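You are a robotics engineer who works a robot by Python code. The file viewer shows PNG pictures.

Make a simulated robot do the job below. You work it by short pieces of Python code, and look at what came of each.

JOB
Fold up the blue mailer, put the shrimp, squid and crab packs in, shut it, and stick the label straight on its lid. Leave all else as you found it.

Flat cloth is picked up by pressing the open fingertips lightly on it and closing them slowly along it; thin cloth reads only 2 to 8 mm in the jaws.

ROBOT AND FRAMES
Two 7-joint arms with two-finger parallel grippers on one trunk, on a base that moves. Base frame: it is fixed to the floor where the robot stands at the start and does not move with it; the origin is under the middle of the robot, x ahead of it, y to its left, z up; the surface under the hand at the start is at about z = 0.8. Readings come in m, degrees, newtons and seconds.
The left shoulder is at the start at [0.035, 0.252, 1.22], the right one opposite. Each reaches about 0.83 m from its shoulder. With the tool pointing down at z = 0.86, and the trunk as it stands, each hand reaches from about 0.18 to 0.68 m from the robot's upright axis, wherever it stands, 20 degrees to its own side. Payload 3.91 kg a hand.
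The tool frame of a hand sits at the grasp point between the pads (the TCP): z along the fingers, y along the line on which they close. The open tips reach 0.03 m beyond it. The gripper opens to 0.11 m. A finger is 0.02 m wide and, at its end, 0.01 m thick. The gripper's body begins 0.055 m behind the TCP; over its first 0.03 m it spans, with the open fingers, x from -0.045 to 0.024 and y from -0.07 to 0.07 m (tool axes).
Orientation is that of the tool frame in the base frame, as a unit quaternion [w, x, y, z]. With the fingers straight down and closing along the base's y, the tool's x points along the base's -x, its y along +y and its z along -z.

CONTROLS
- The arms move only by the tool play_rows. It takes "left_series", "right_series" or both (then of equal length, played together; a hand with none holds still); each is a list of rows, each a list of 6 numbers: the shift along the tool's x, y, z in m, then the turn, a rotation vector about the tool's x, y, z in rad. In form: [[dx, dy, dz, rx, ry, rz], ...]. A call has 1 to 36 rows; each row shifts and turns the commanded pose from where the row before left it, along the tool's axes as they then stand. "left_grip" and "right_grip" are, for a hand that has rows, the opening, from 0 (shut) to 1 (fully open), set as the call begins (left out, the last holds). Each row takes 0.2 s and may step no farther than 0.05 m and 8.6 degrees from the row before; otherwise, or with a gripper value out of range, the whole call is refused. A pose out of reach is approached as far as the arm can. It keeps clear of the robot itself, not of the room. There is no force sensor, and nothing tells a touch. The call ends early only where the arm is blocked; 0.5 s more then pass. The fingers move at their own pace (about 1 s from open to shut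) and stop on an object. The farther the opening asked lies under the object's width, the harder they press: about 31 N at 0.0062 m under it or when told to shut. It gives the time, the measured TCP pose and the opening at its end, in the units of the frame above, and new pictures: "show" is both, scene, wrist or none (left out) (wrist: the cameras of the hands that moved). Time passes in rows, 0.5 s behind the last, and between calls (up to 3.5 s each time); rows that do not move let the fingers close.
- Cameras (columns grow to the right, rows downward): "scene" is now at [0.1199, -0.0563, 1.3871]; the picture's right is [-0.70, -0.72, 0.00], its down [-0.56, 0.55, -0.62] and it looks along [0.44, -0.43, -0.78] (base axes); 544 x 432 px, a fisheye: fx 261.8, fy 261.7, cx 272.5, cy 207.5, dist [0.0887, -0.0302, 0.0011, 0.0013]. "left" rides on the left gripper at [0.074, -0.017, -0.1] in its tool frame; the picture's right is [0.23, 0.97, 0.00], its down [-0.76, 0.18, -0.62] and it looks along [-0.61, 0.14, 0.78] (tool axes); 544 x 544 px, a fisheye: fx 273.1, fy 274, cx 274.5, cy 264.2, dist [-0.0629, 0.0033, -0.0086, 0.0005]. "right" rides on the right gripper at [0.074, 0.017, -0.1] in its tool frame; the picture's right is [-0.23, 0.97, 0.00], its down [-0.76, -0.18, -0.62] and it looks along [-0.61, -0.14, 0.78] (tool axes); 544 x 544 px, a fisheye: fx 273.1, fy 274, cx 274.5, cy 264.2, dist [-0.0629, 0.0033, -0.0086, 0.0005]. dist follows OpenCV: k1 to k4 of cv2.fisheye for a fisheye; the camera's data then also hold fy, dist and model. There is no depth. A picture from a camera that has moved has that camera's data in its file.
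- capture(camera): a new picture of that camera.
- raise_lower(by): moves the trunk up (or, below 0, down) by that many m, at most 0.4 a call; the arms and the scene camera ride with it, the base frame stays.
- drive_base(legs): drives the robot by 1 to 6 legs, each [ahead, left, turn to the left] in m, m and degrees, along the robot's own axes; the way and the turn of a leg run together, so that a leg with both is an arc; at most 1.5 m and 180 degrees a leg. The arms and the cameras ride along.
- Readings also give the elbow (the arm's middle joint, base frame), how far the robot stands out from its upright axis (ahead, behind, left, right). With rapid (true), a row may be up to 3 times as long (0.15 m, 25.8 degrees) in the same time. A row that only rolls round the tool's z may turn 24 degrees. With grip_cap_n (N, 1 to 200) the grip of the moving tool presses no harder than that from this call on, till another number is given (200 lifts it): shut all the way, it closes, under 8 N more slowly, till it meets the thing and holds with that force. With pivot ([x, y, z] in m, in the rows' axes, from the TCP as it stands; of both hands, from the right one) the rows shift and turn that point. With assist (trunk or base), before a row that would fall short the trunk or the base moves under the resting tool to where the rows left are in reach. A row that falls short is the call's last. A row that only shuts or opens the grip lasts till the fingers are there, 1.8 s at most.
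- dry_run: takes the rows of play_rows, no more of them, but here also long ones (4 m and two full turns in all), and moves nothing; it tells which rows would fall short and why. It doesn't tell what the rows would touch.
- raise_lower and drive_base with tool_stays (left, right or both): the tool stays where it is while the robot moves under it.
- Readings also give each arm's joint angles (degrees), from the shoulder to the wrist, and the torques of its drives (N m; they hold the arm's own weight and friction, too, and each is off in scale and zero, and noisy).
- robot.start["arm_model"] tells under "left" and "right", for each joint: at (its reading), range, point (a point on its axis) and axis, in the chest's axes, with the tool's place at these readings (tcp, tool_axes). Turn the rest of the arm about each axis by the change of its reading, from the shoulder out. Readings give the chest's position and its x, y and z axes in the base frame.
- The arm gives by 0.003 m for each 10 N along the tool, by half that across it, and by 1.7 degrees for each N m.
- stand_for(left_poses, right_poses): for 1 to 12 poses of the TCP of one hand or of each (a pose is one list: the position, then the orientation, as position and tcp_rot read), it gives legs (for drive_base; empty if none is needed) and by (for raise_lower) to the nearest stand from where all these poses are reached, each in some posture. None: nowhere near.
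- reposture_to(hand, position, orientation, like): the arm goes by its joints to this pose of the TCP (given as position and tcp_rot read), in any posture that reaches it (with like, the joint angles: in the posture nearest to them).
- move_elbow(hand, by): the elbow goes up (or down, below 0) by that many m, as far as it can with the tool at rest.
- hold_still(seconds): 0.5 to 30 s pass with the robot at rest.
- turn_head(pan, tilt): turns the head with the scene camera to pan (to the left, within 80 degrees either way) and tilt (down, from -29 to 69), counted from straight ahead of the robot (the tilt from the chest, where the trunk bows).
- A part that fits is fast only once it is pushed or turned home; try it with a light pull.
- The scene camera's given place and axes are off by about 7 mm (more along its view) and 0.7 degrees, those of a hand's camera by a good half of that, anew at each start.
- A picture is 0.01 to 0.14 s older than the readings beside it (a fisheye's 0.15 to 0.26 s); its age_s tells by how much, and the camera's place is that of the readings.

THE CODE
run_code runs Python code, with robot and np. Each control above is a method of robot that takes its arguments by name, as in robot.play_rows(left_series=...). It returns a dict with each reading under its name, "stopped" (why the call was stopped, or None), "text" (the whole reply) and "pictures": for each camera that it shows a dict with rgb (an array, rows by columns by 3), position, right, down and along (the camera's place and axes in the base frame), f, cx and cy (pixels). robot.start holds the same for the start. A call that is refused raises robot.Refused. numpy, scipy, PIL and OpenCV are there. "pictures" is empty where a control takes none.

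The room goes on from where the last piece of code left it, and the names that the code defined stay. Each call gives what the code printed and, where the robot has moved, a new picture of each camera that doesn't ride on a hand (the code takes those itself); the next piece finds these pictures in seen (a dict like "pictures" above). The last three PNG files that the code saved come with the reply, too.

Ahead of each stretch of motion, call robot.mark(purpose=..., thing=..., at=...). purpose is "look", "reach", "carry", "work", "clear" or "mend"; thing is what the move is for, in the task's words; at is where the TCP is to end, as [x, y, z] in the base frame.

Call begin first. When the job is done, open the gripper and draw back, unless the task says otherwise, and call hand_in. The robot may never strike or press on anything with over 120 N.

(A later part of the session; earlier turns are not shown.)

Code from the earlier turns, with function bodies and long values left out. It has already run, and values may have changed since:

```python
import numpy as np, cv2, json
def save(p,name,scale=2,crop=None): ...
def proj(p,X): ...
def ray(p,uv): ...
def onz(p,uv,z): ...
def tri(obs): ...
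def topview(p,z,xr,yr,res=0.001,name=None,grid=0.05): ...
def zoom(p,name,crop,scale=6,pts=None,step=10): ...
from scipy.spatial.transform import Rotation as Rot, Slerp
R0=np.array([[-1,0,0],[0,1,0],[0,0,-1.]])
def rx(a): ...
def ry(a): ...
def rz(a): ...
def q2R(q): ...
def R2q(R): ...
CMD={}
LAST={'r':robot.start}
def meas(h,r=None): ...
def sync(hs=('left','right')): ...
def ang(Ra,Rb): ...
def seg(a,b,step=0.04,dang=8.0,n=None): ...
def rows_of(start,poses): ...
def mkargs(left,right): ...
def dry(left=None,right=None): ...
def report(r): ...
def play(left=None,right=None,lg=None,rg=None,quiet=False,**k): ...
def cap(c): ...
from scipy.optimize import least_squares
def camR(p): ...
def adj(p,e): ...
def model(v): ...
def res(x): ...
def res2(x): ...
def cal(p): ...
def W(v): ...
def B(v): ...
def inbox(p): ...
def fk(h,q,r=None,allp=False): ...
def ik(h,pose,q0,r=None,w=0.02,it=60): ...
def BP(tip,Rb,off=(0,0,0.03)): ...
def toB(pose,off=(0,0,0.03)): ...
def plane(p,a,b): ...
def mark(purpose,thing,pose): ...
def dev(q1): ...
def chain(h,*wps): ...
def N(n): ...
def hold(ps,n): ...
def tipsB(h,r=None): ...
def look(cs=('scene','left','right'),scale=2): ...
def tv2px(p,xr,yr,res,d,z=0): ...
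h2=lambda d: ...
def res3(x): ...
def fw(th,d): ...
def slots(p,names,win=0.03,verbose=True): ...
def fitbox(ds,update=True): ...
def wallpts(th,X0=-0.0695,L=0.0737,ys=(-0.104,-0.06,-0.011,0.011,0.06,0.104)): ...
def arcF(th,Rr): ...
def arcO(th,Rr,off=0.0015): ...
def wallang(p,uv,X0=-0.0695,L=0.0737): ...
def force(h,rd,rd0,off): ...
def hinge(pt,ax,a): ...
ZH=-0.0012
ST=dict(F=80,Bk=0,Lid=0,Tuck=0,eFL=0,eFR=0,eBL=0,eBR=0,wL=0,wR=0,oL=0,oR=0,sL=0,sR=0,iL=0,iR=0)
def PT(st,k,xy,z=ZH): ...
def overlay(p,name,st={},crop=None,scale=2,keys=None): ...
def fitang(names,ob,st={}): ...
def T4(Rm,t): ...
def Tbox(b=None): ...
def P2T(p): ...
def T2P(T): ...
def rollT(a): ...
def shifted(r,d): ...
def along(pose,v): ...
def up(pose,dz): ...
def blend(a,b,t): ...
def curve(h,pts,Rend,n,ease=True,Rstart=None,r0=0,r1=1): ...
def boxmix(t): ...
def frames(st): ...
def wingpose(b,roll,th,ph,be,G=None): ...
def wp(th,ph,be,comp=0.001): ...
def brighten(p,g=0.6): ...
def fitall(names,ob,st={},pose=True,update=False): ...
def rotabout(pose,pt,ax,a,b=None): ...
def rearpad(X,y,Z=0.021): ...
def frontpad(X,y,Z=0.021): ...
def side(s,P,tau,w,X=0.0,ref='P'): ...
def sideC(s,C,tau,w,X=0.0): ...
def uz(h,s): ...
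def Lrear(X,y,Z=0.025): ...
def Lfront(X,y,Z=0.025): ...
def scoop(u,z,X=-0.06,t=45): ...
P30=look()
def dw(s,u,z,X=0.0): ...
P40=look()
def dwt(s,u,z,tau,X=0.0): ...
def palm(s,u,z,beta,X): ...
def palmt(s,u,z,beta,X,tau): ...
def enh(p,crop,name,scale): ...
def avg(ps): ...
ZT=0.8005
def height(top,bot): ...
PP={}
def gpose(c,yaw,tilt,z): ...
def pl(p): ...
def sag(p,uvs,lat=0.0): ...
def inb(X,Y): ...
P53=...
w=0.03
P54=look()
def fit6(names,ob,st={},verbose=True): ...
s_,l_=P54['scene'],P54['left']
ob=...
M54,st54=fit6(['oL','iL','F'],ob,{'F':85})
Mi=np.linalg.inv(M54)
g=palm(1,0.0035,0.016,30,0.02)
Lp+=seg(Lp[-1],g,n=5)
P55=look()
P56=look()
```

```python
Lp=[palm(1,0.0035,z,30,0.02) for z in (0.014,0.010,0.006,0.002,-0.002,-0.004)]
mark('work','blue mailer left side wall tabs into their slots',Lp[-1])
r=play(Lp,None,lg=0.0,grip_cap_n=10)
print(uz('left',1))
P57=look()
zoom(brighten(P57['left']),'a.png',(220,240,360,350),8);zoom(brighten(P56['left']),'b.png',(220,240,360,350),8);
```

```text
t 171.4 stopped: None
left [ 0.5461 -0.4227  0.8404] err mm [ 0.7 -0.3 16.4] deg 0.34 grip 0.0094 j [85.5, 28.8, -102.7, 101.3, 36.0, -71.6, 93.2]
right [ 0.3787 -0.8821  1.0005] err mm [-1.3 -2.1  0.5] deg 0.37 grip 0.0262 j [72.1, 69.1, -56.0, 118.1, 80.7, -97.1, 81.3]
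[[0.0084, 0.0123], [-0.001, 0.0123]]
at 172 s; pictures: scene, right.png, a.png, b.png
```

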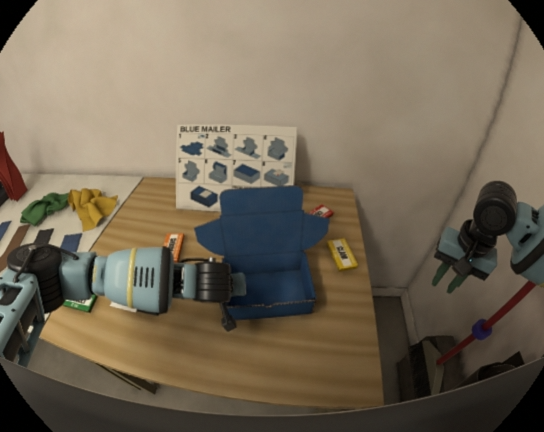

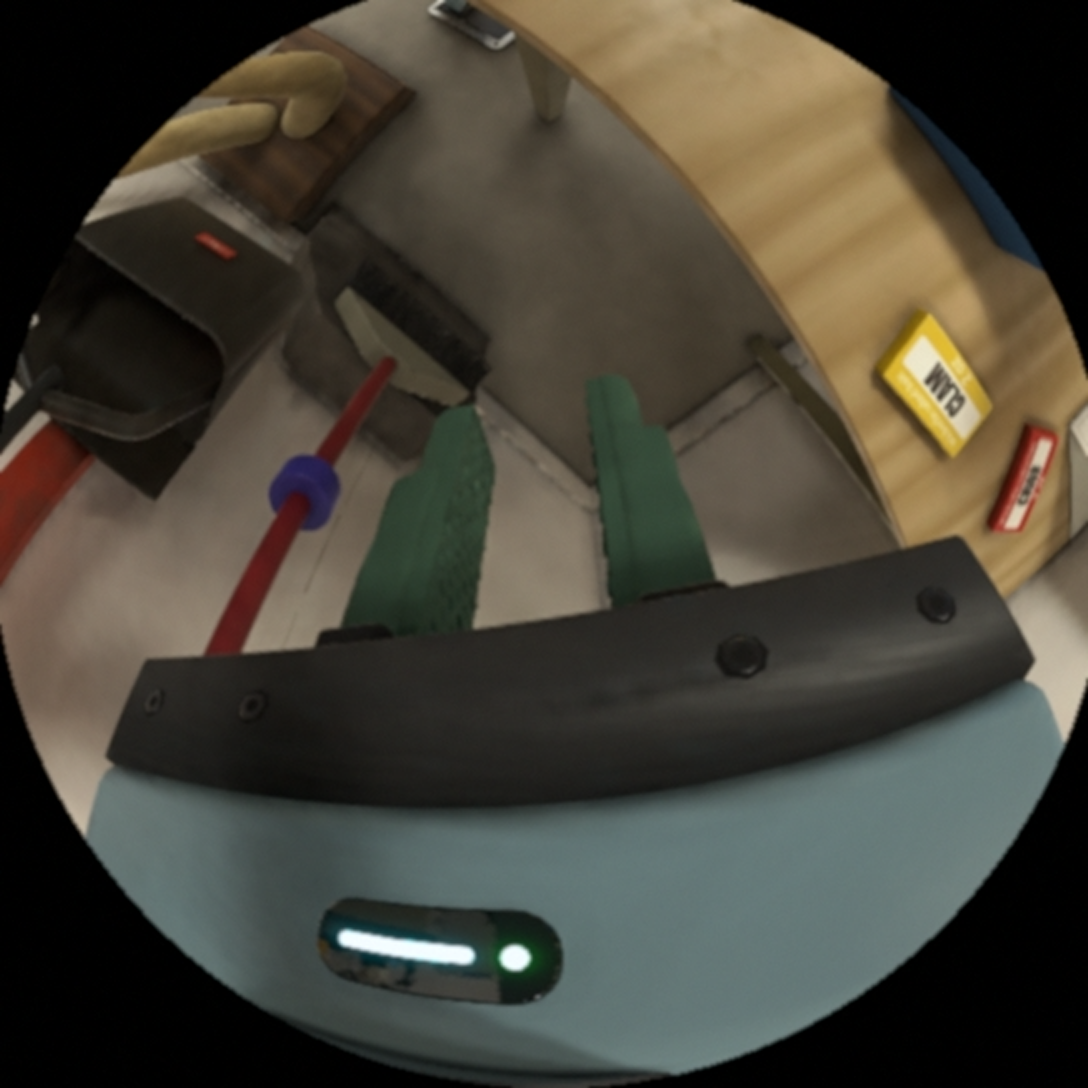

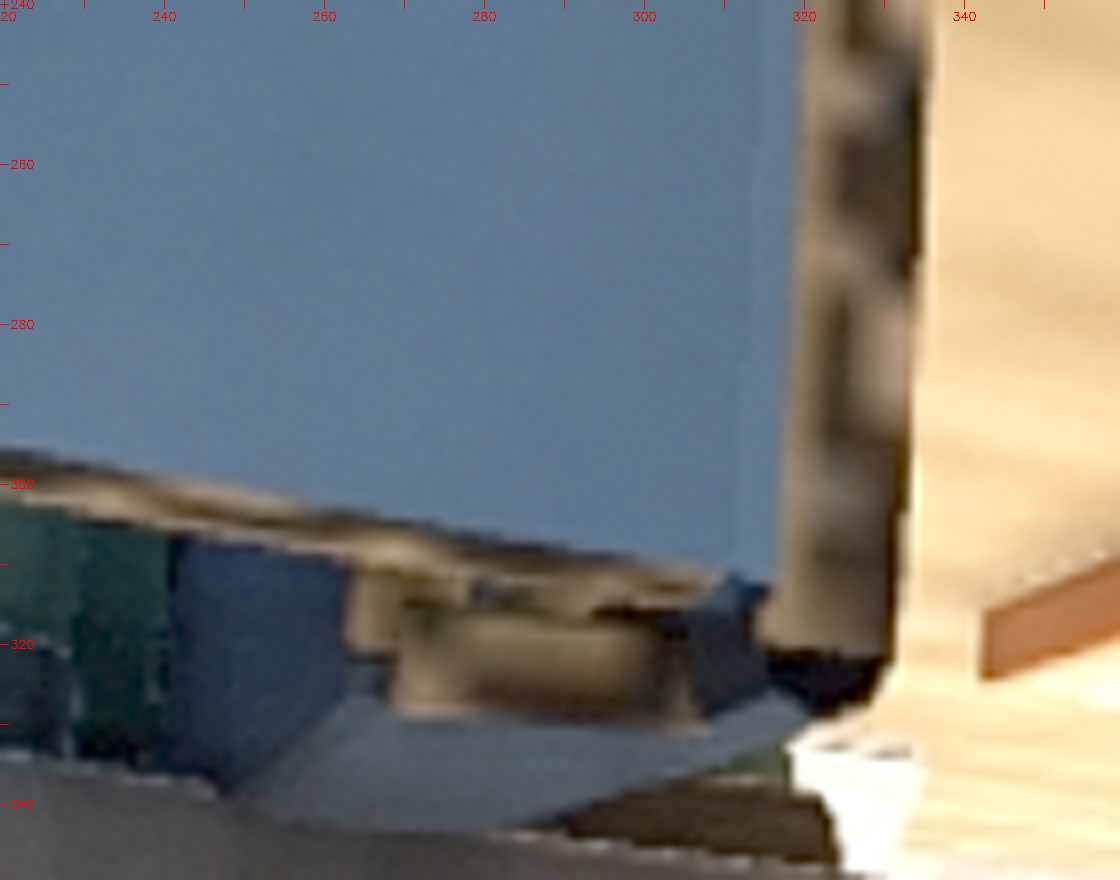

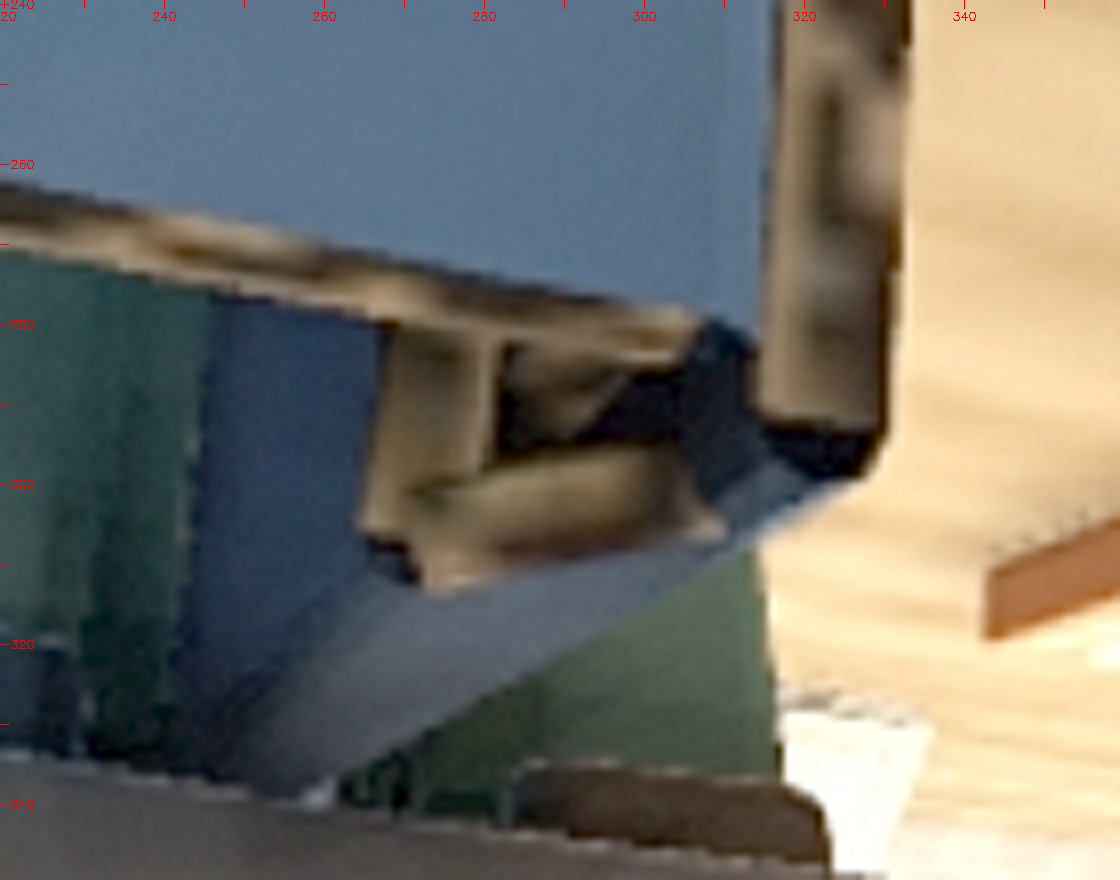

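```python
Lp=[palmt(1,0.0025,-0.004,30,0.02,-1.2),palmt(1,0.0013,-0.005,30,0.02,-2.4),palmt(1,0.0013,-0.005,30,0.02,-2.4)]
r=play(Lp,None,lg=0.0,grip_cap_n=200)
print(uz('left',1))
Lp=[palmt(1,0.0025,0.002,30,0.02,-1.2),palmt(1,0.0035,0.009,30,0.02,0),palmt(1,0.0035,0.015,30,0.019,0),palmt(1,0.0035,0.019,30,0.018,0)]
mark('clear','blue mailer left side wall',Lp[-1])
r=play(Lp,None,lg=0.036/0.11)
print(uz('left',1))
P58=look()
zoom(brighten(P58['left']),'a.png',(170,170,380,350),5);zoom(brighten(P58['scene']),'b.png',(190,230,330,335),8);
```

```text
t 172.3 stopped: None
left [ 0.5461 -0.4228  0.8401] err mm [ 0.7 -1.5 17.1] deg 1.78 grip 0.0088 j [85.6, 28.6, -102.7, 101.1, 36.2, -72.1, 92.7]
right [ 0.377  -0.8807  1.0009] err mm [-3.  -0.7  0.9] deg 0.37 grip 0.0262 j [72.2, 69.1, -55.9, 118.2, 80.8, -97.1, 81.3]
[[0.008, 0.0119], [-0.0008, 0.012]]
t 174.2 stopped: None
left [ 0.5442 -0.4231  0.848 ] err mm [ 0.8 -0.8  1. ] deg 0.31 grip 0.036 j [86.6, 29.5, -103.0, 103.6, 35.4, -72.6, 94.4]
right [ 0.3795 -0.8821  1.0014] err mm [-0.5 -2.1  1.4] deg 0.37 grip 0.0262 j [72.4, 69.2, -55.7, 118.3, 80.9, -97.3, 81.4]
[[0.0223, 0.0201], [-0.0137, 0.0201]]
at 174 s; pictures: scene, right.png, a.png, b.png
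```

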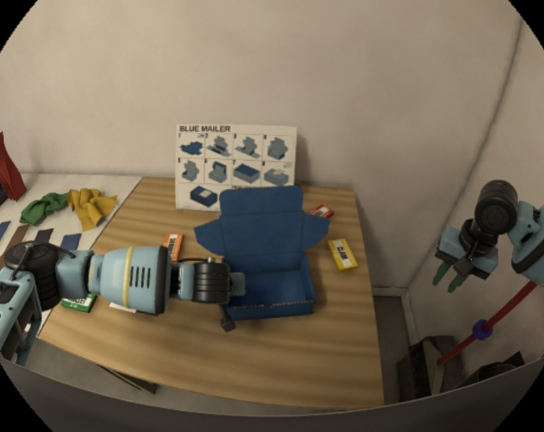

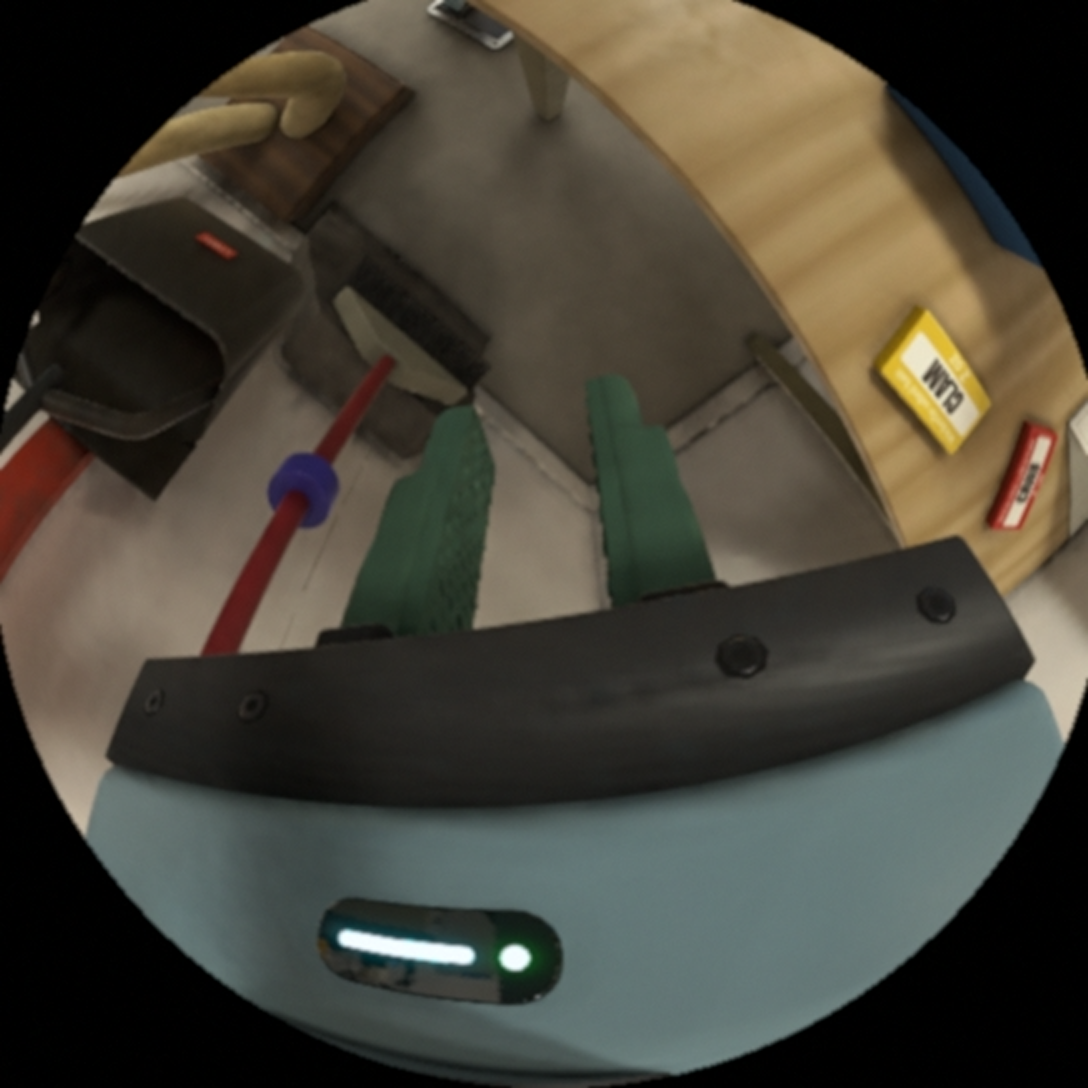

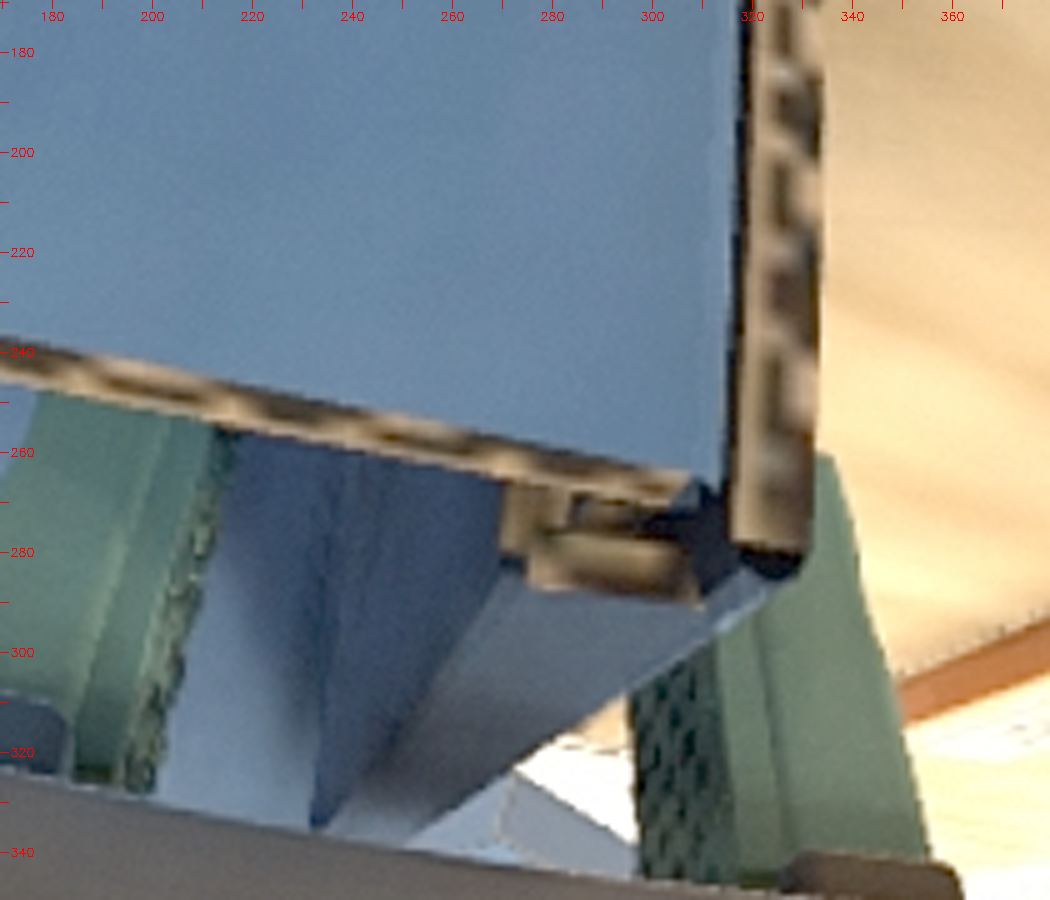

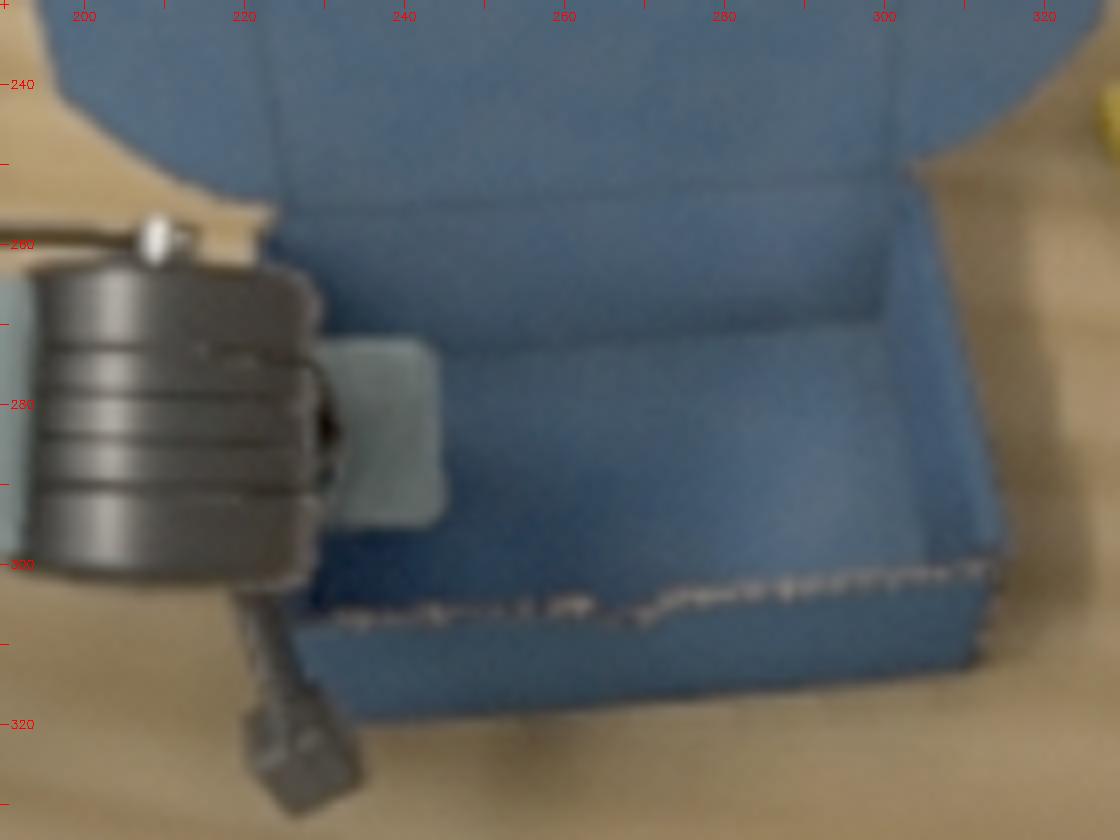

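```python
a=palmt(1,0.0035,0.098,8,0.004,0)
Lp=seg(CMD['left'],a,n=4)
wl=(np.array([0.50,-0.29,1.05]),rz(-5)@R0)
sv=CMD['left'];CMD['left']=a
Lp+=curve('left',[a[0]+[-0.01,0.02,0.05],wl[0]+[0,-0.03,0],wl[0]],wl[1],5,ease=False);CMD['left']=sv
mark('reach','shrimp pack',gpose(PP['shrimp'][0],-5,0,ZT+0.004))
r=play(Lp,None)
P59=look()
r=robot.raise_lower(by=-0.1);LAST['r']=r;sync();print(r['text'])
P60=look()
save(brighten(P59['left']),'a.png',2);save(brighten(P60['right']),'b.png',2);save(brighten(P60['left']),'c.png',2)
```

```text
t 176.5 stopped: None
left [ 0.4998 -0.2896  1.0503] err mm [-0.2  0.4  0.3] deg 0.3 grip 0.036 j [105.4, 52.9, -85.7, 114.6, 91.0, -93.3, 65.0]
right [ 0.379  -0.8812  1.0006] err mm [-1.  -1.2  0.6] deg 0.37 grip 0.0262 j [72.3, 69.2, -55.8, 118.3, 80.9, -97.2, 81.4]
clock: 178.2
left_position: [0.5003, -0.2899, 0.9495]
left_tcp_rot: [0.002, 0.044, 0.999, -0.001]
left_grip_width: 0.036
left_joint angles: [94.1, 50.7, -54.6, 122.4, 84.5, -111.1, 69.2]
left_joint torques: [14.16, 1.42, 6.0, -0.12, 0.01, 0.18, -0.19]
left_elbow: [0.3919, -0.0205, 1.0302]
right_position: [0.3792, -0.8823, 0.9006]
right_tcp_rot: [-0.002, 0.381, 0.925, -0.001]
right_grip_width: 0.0262
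right_joint angles: [65.2, 68.0, -31.7, 125.5, 79.3, -105.6, 82.8]
right_joint torques: [11.28, 6.24, 7.51, 0.04, -0.26, 0.33, -0.18]
right_elbow: [0.1294, -1.0401, 1.0139]
trunk travel left (down, up): [-0.375, 0.139]
robot x, y, heading: [0.0392, -0.4692, -8.3]
stands out: [0.478, 0.299, 0.57, 0.633]
chest position: [0.089, -0.4752, 1.1217]
chest axes: [[0.8664, -0.1275, -0.4829], [0.1455, 0.9894, -0.0001], [0.4777, -0.0702, 0.8757]]
head pan, tilt: [-0.1, 40.0]
at 178 s; pictures: scene, a.png, b.png, c.png
```

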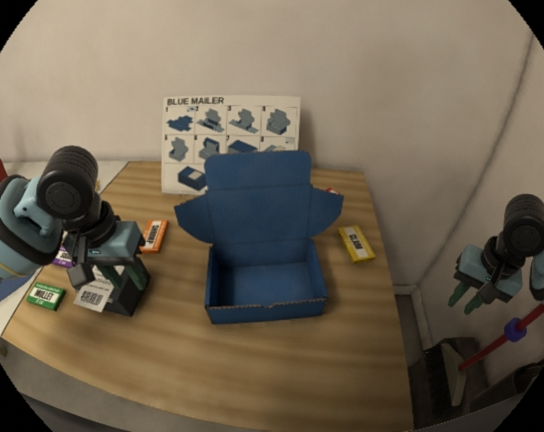

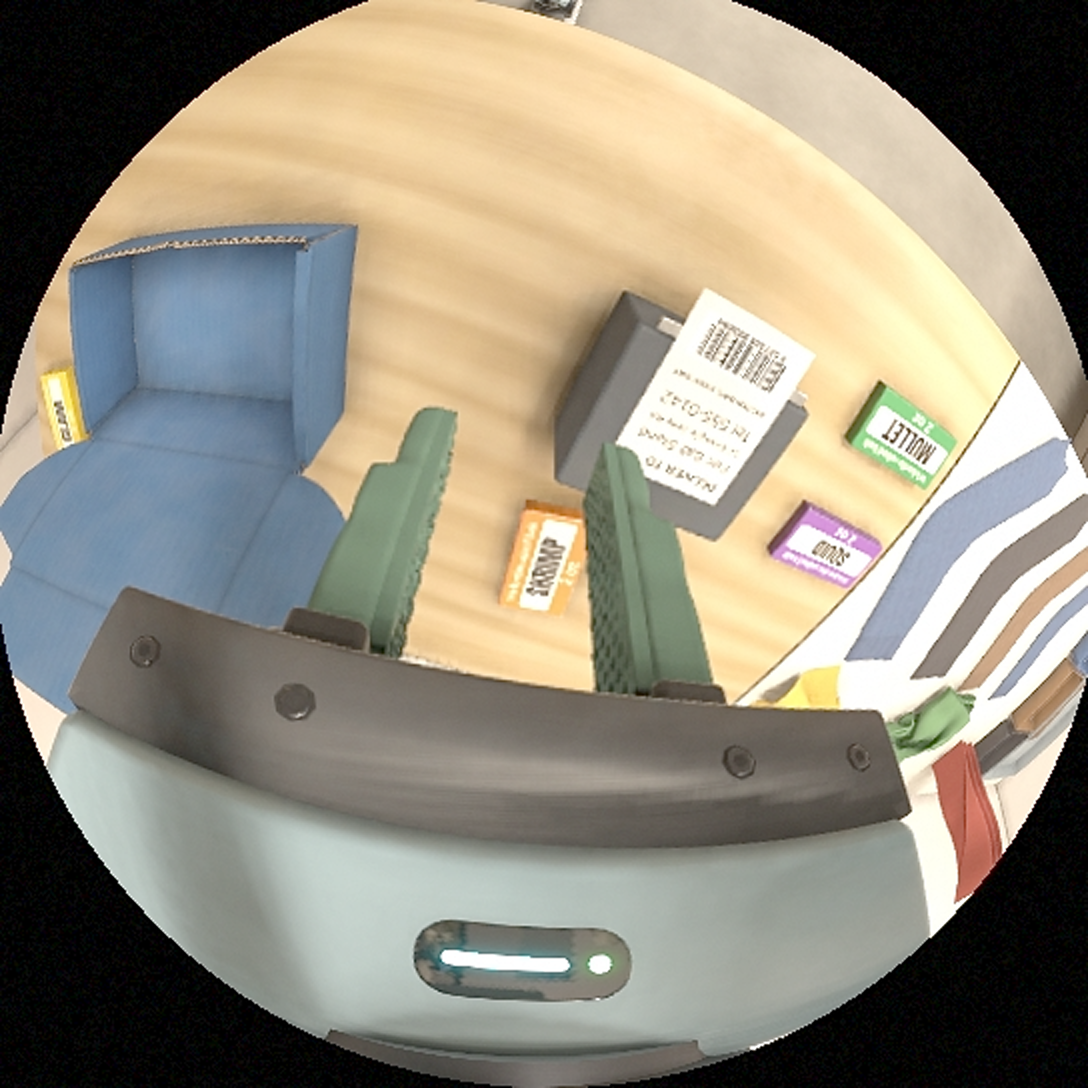

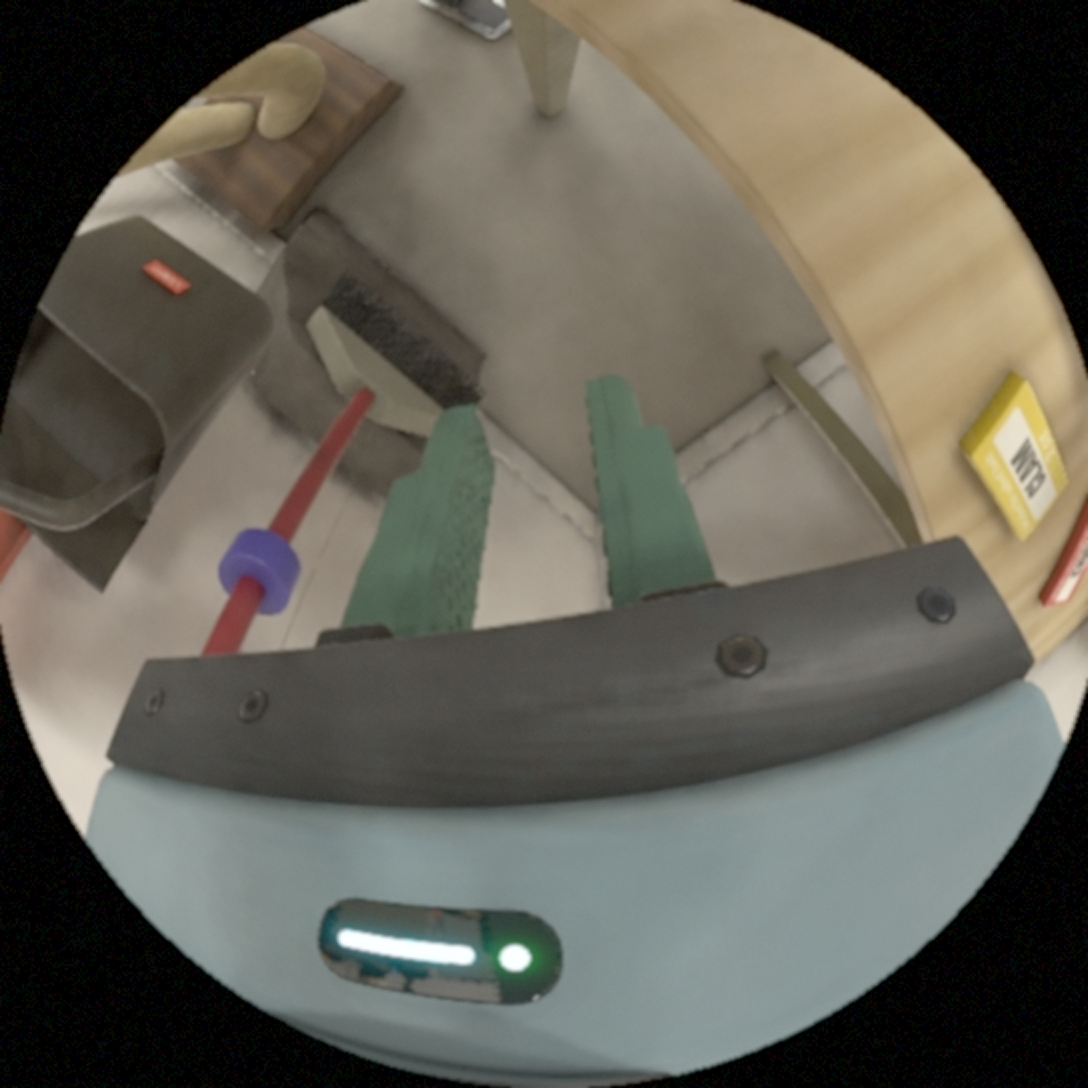

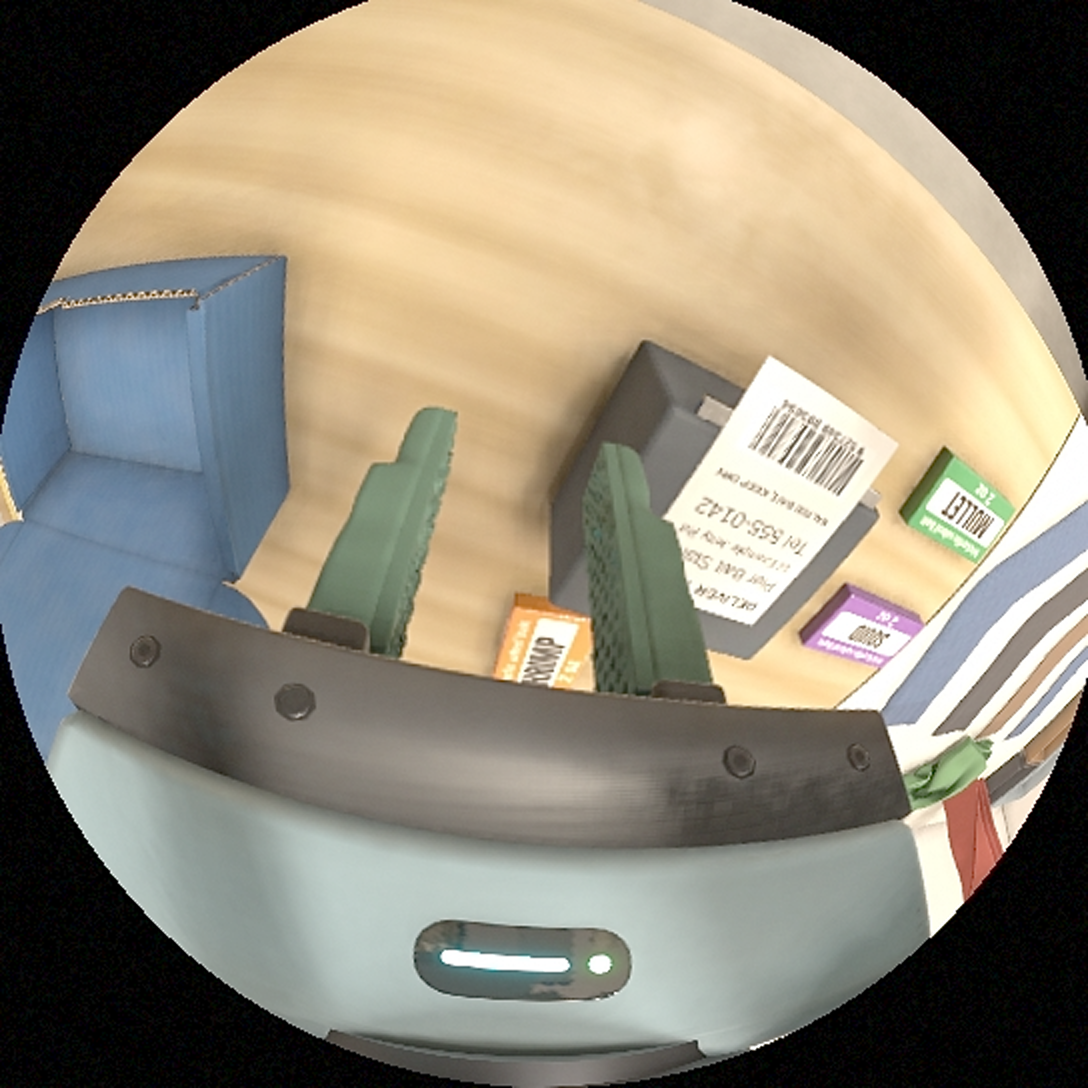

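```python
zoom(P59['left'],'a.png',(240,130,490,320),5);zoom(P60['left'],'b.png',(240,160,520,350),4)
zoom(brighten(P30['scene']),'c.png',(100,255,180,320),12);
```

```text
at 178 s; pictures: a.png, b.png, c.png
```

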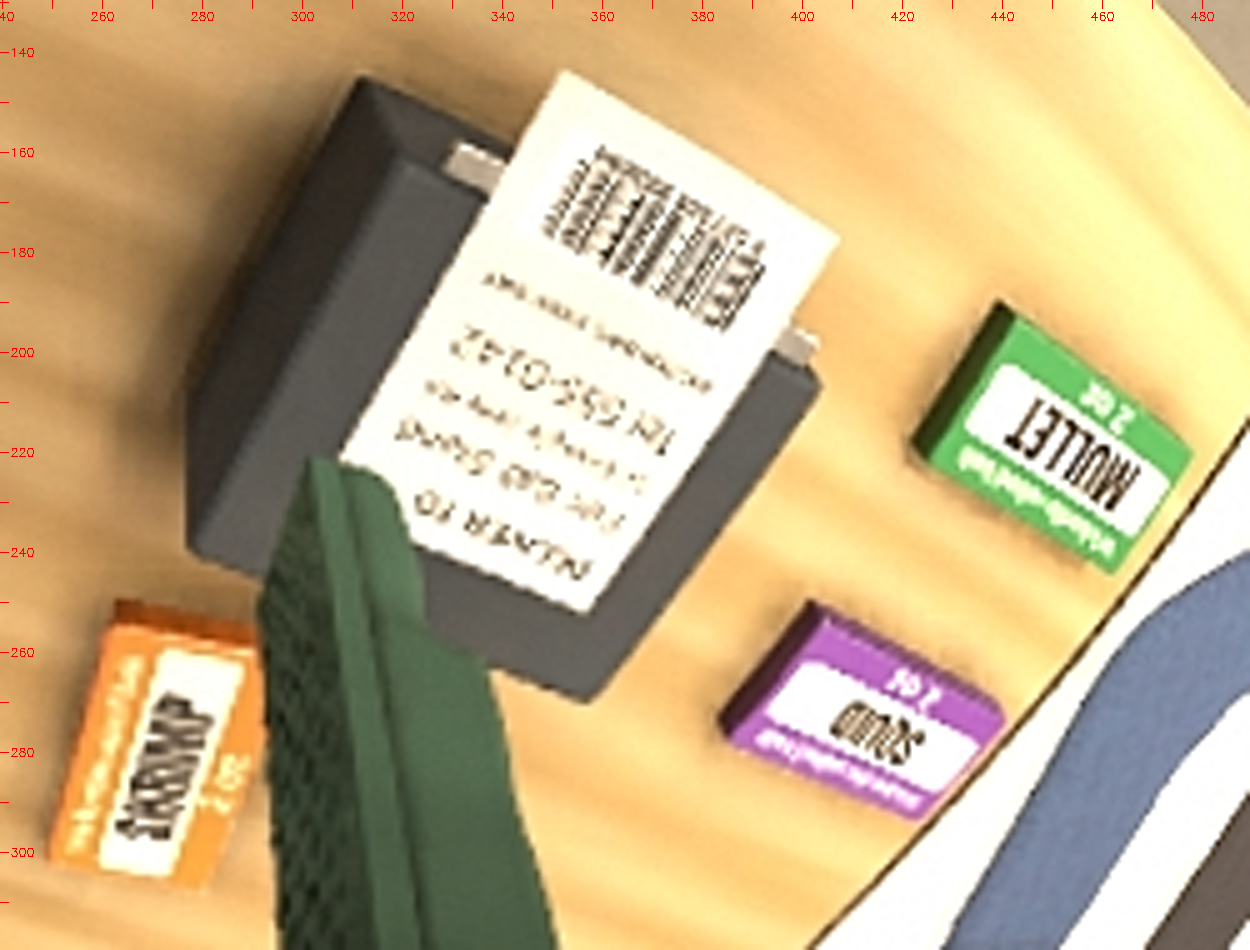

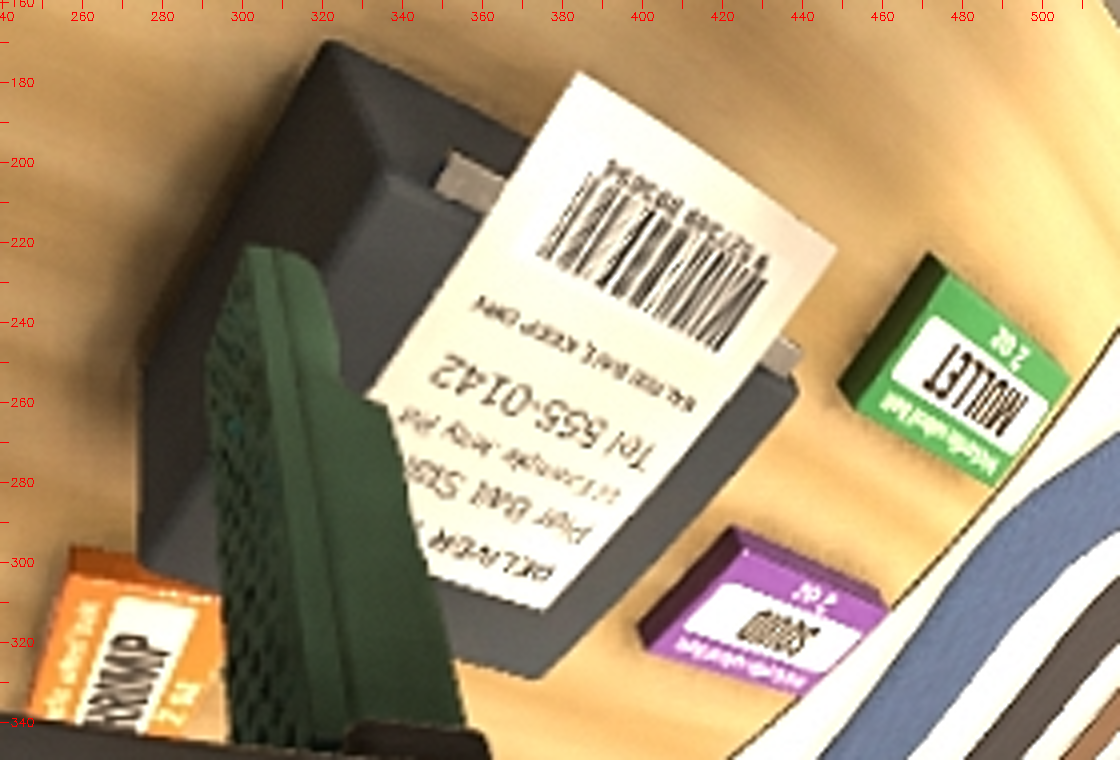

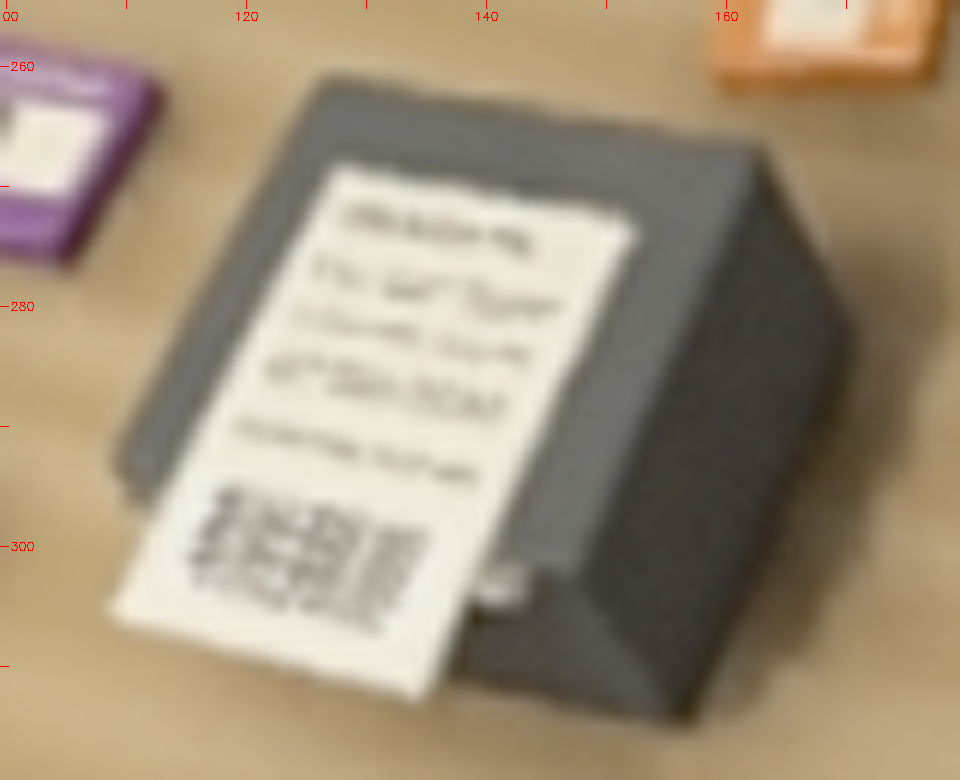

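```python
A,Bq,S=cal(P59['left']),cal(P60['left']),cal(P30['scene'])
LB={}
for k,ob in {'nearR':[(A,(352.3,143.2)),(Bq,(384.5,177)),(S,(134.8,313.2))],'nearL':[(A,(407.4,177.2)),(Bq,(448.7,221.2)),(S,(108.3,305.3))],'farL':[(A,(356.7,252.3)),(Bq,(375,312.3)),(S,(127.3,268))],
 'peelR':[(A,(331,157.5)),(Bq,(353,197)),(S,(143,305))],'peelL':[(A,(403.7,197.8)),(Bq,(440,247.5))],'topFL':[(A,(404,206)),(Bq,(439,257)),(S,(108.8,292.5))],'topBL':[(A,(357,270.5)),(Bq,(373.5,329.5)),(S,(126.5,260.5))],'footFR':[(A,(311.5,144.7)),(Bq,(321,169.3)),(S,(157.3,315))],
 'squidFR':[(A,(404.5,253)),(Bq,(426,295.5)),(cal(P40['scene']),(104,273.5))],'shrimpFR':[(A,(262,253.7)),(Bq,(256,303)),(cal(P40['scene']),(176.8,259.3))]}.items():
    X,e=tri(ob);LB[k]=X;print(k,X.round(4),np.round(e,1))
print('farR',onz(S,[(152.7,272.7)],LB['farL'][2]))
print('shrimp',onz(A,[(262,253.7),(249.3,301.3),(280.5,307.7)],0.8155).round(4),'squid',onz(A,[(404.5,253),(386,278.5),(423.5,294),(441,273)],0.8155).round(4))
```

```text
nearR [ 0.474  -0.2085  0.8678] [0.6 1.2 0.6]
nearL [ 0.4929 -0.1368  0.8741] [1.1 1.7 0.5]
farL [ 0.6081 -0.1633  0.8703] [0.4 0.3 0.3]
peelR [ 0.4952 -0.2269  0.8674] [0.3 0.9 0.4]
peelL [ 0.5219 -0.1263  0.8665] [0.3 0.4]
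topFL [ 0.5288 -0.129   0.8753] [1.4 1.7 0.8]
topBL [ 0.6373 -0.1522  0.8687] [0.2 0.5 0.3]
footFR [ 0.4987 -0.2408  0.8057] [0.9 1.  0.7]
squidFR [ 0.6323 -0.0536  0.8148] [0.9 2.4 1.6]
shrimpFR [ 0.6751 -0.2799  0.8094] [0.7 0.2 0.3]
farR [[ 0.5879 -0.2401  0.8703]]
shrimp [[ 0.6695 -0.2798  0.8155]
 [ 0.7749 -0.2896  0.8155]
 [ 0.7823 -0.2333  0.8155]] squid [[ 0.6306 -0.0532  0.8155]
 [ 0.6876 -0.0647  0.8155]
 [ 0.7143  0.0379  0.8155]
 [ 0.6589  0.0503  0.8155]]
at 178 s; pictures: none, as the robot has not moved
```

```python
mark('reach','shrimp, squid and crab packs',gpose(PP['shrimp'][0],-5,0,ZT+0.004))
r=robot.drive_base(legs=[[0.08,0.035,11.0]]);LAST['r']=r;sync();print(r['text'])
P61=look()
overlay(brighten(P61['scene']),'a.png',{},(170,130,420,370),5);save(brighten(P61['left']),'b.png',2);save(brighten(P61['right']),'c.png',2)
```

```text
clock: 179.7
left_position: [0.5394, -0.173, 0.95]
left_tcp_rot: [0.002, -0.053, 0.999, -0.001]
left_grip_width: 0.036
left_joint angles: [94.0, 50.7, -54.7, 122.3, 84.5, -111.1, 69.2]
left_joint torques: [15.12, 1.64, 6.31, -0.32, 0.08, 0.1, -0.16]
left_elbow: [0.3795, 0.07, 1.0317]
right_position: [0.535, -0.7766, 0.8996]
right_tcp_rot: [-0.002, 0.289, 0.957, -0.001]
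right_grip_width: 0.0262
right_joint angles: [65.2, 68.0, -31.8, 125.5, 79.2, -105.5, 82.8]
right_joint torques: [12.07, 6.23, 7.49, 0.16, -0.17, 0.04, -0.07]
right_elbow: [0.3194, -0.9797, 1.013]
trunk travel left (down, up): [-0.376, 0.138]
robot x, y, heading: [0.1221, -0.436, 2.6]
stands out: [0.479, 0.299, 0.57, 0.633]
chest position: [0.1716, -0.4346, 1.1217]
chest axes: [[0.8744, 0.0415, -0.4835], [-0.0477, 0.9989, -0.0005], [0.4829, 0.0235, 0.8753]]
head pan, tilt: [-0.1, 40.0]
at 180 s; pictures: scene, a.png, b.png, c.png
```

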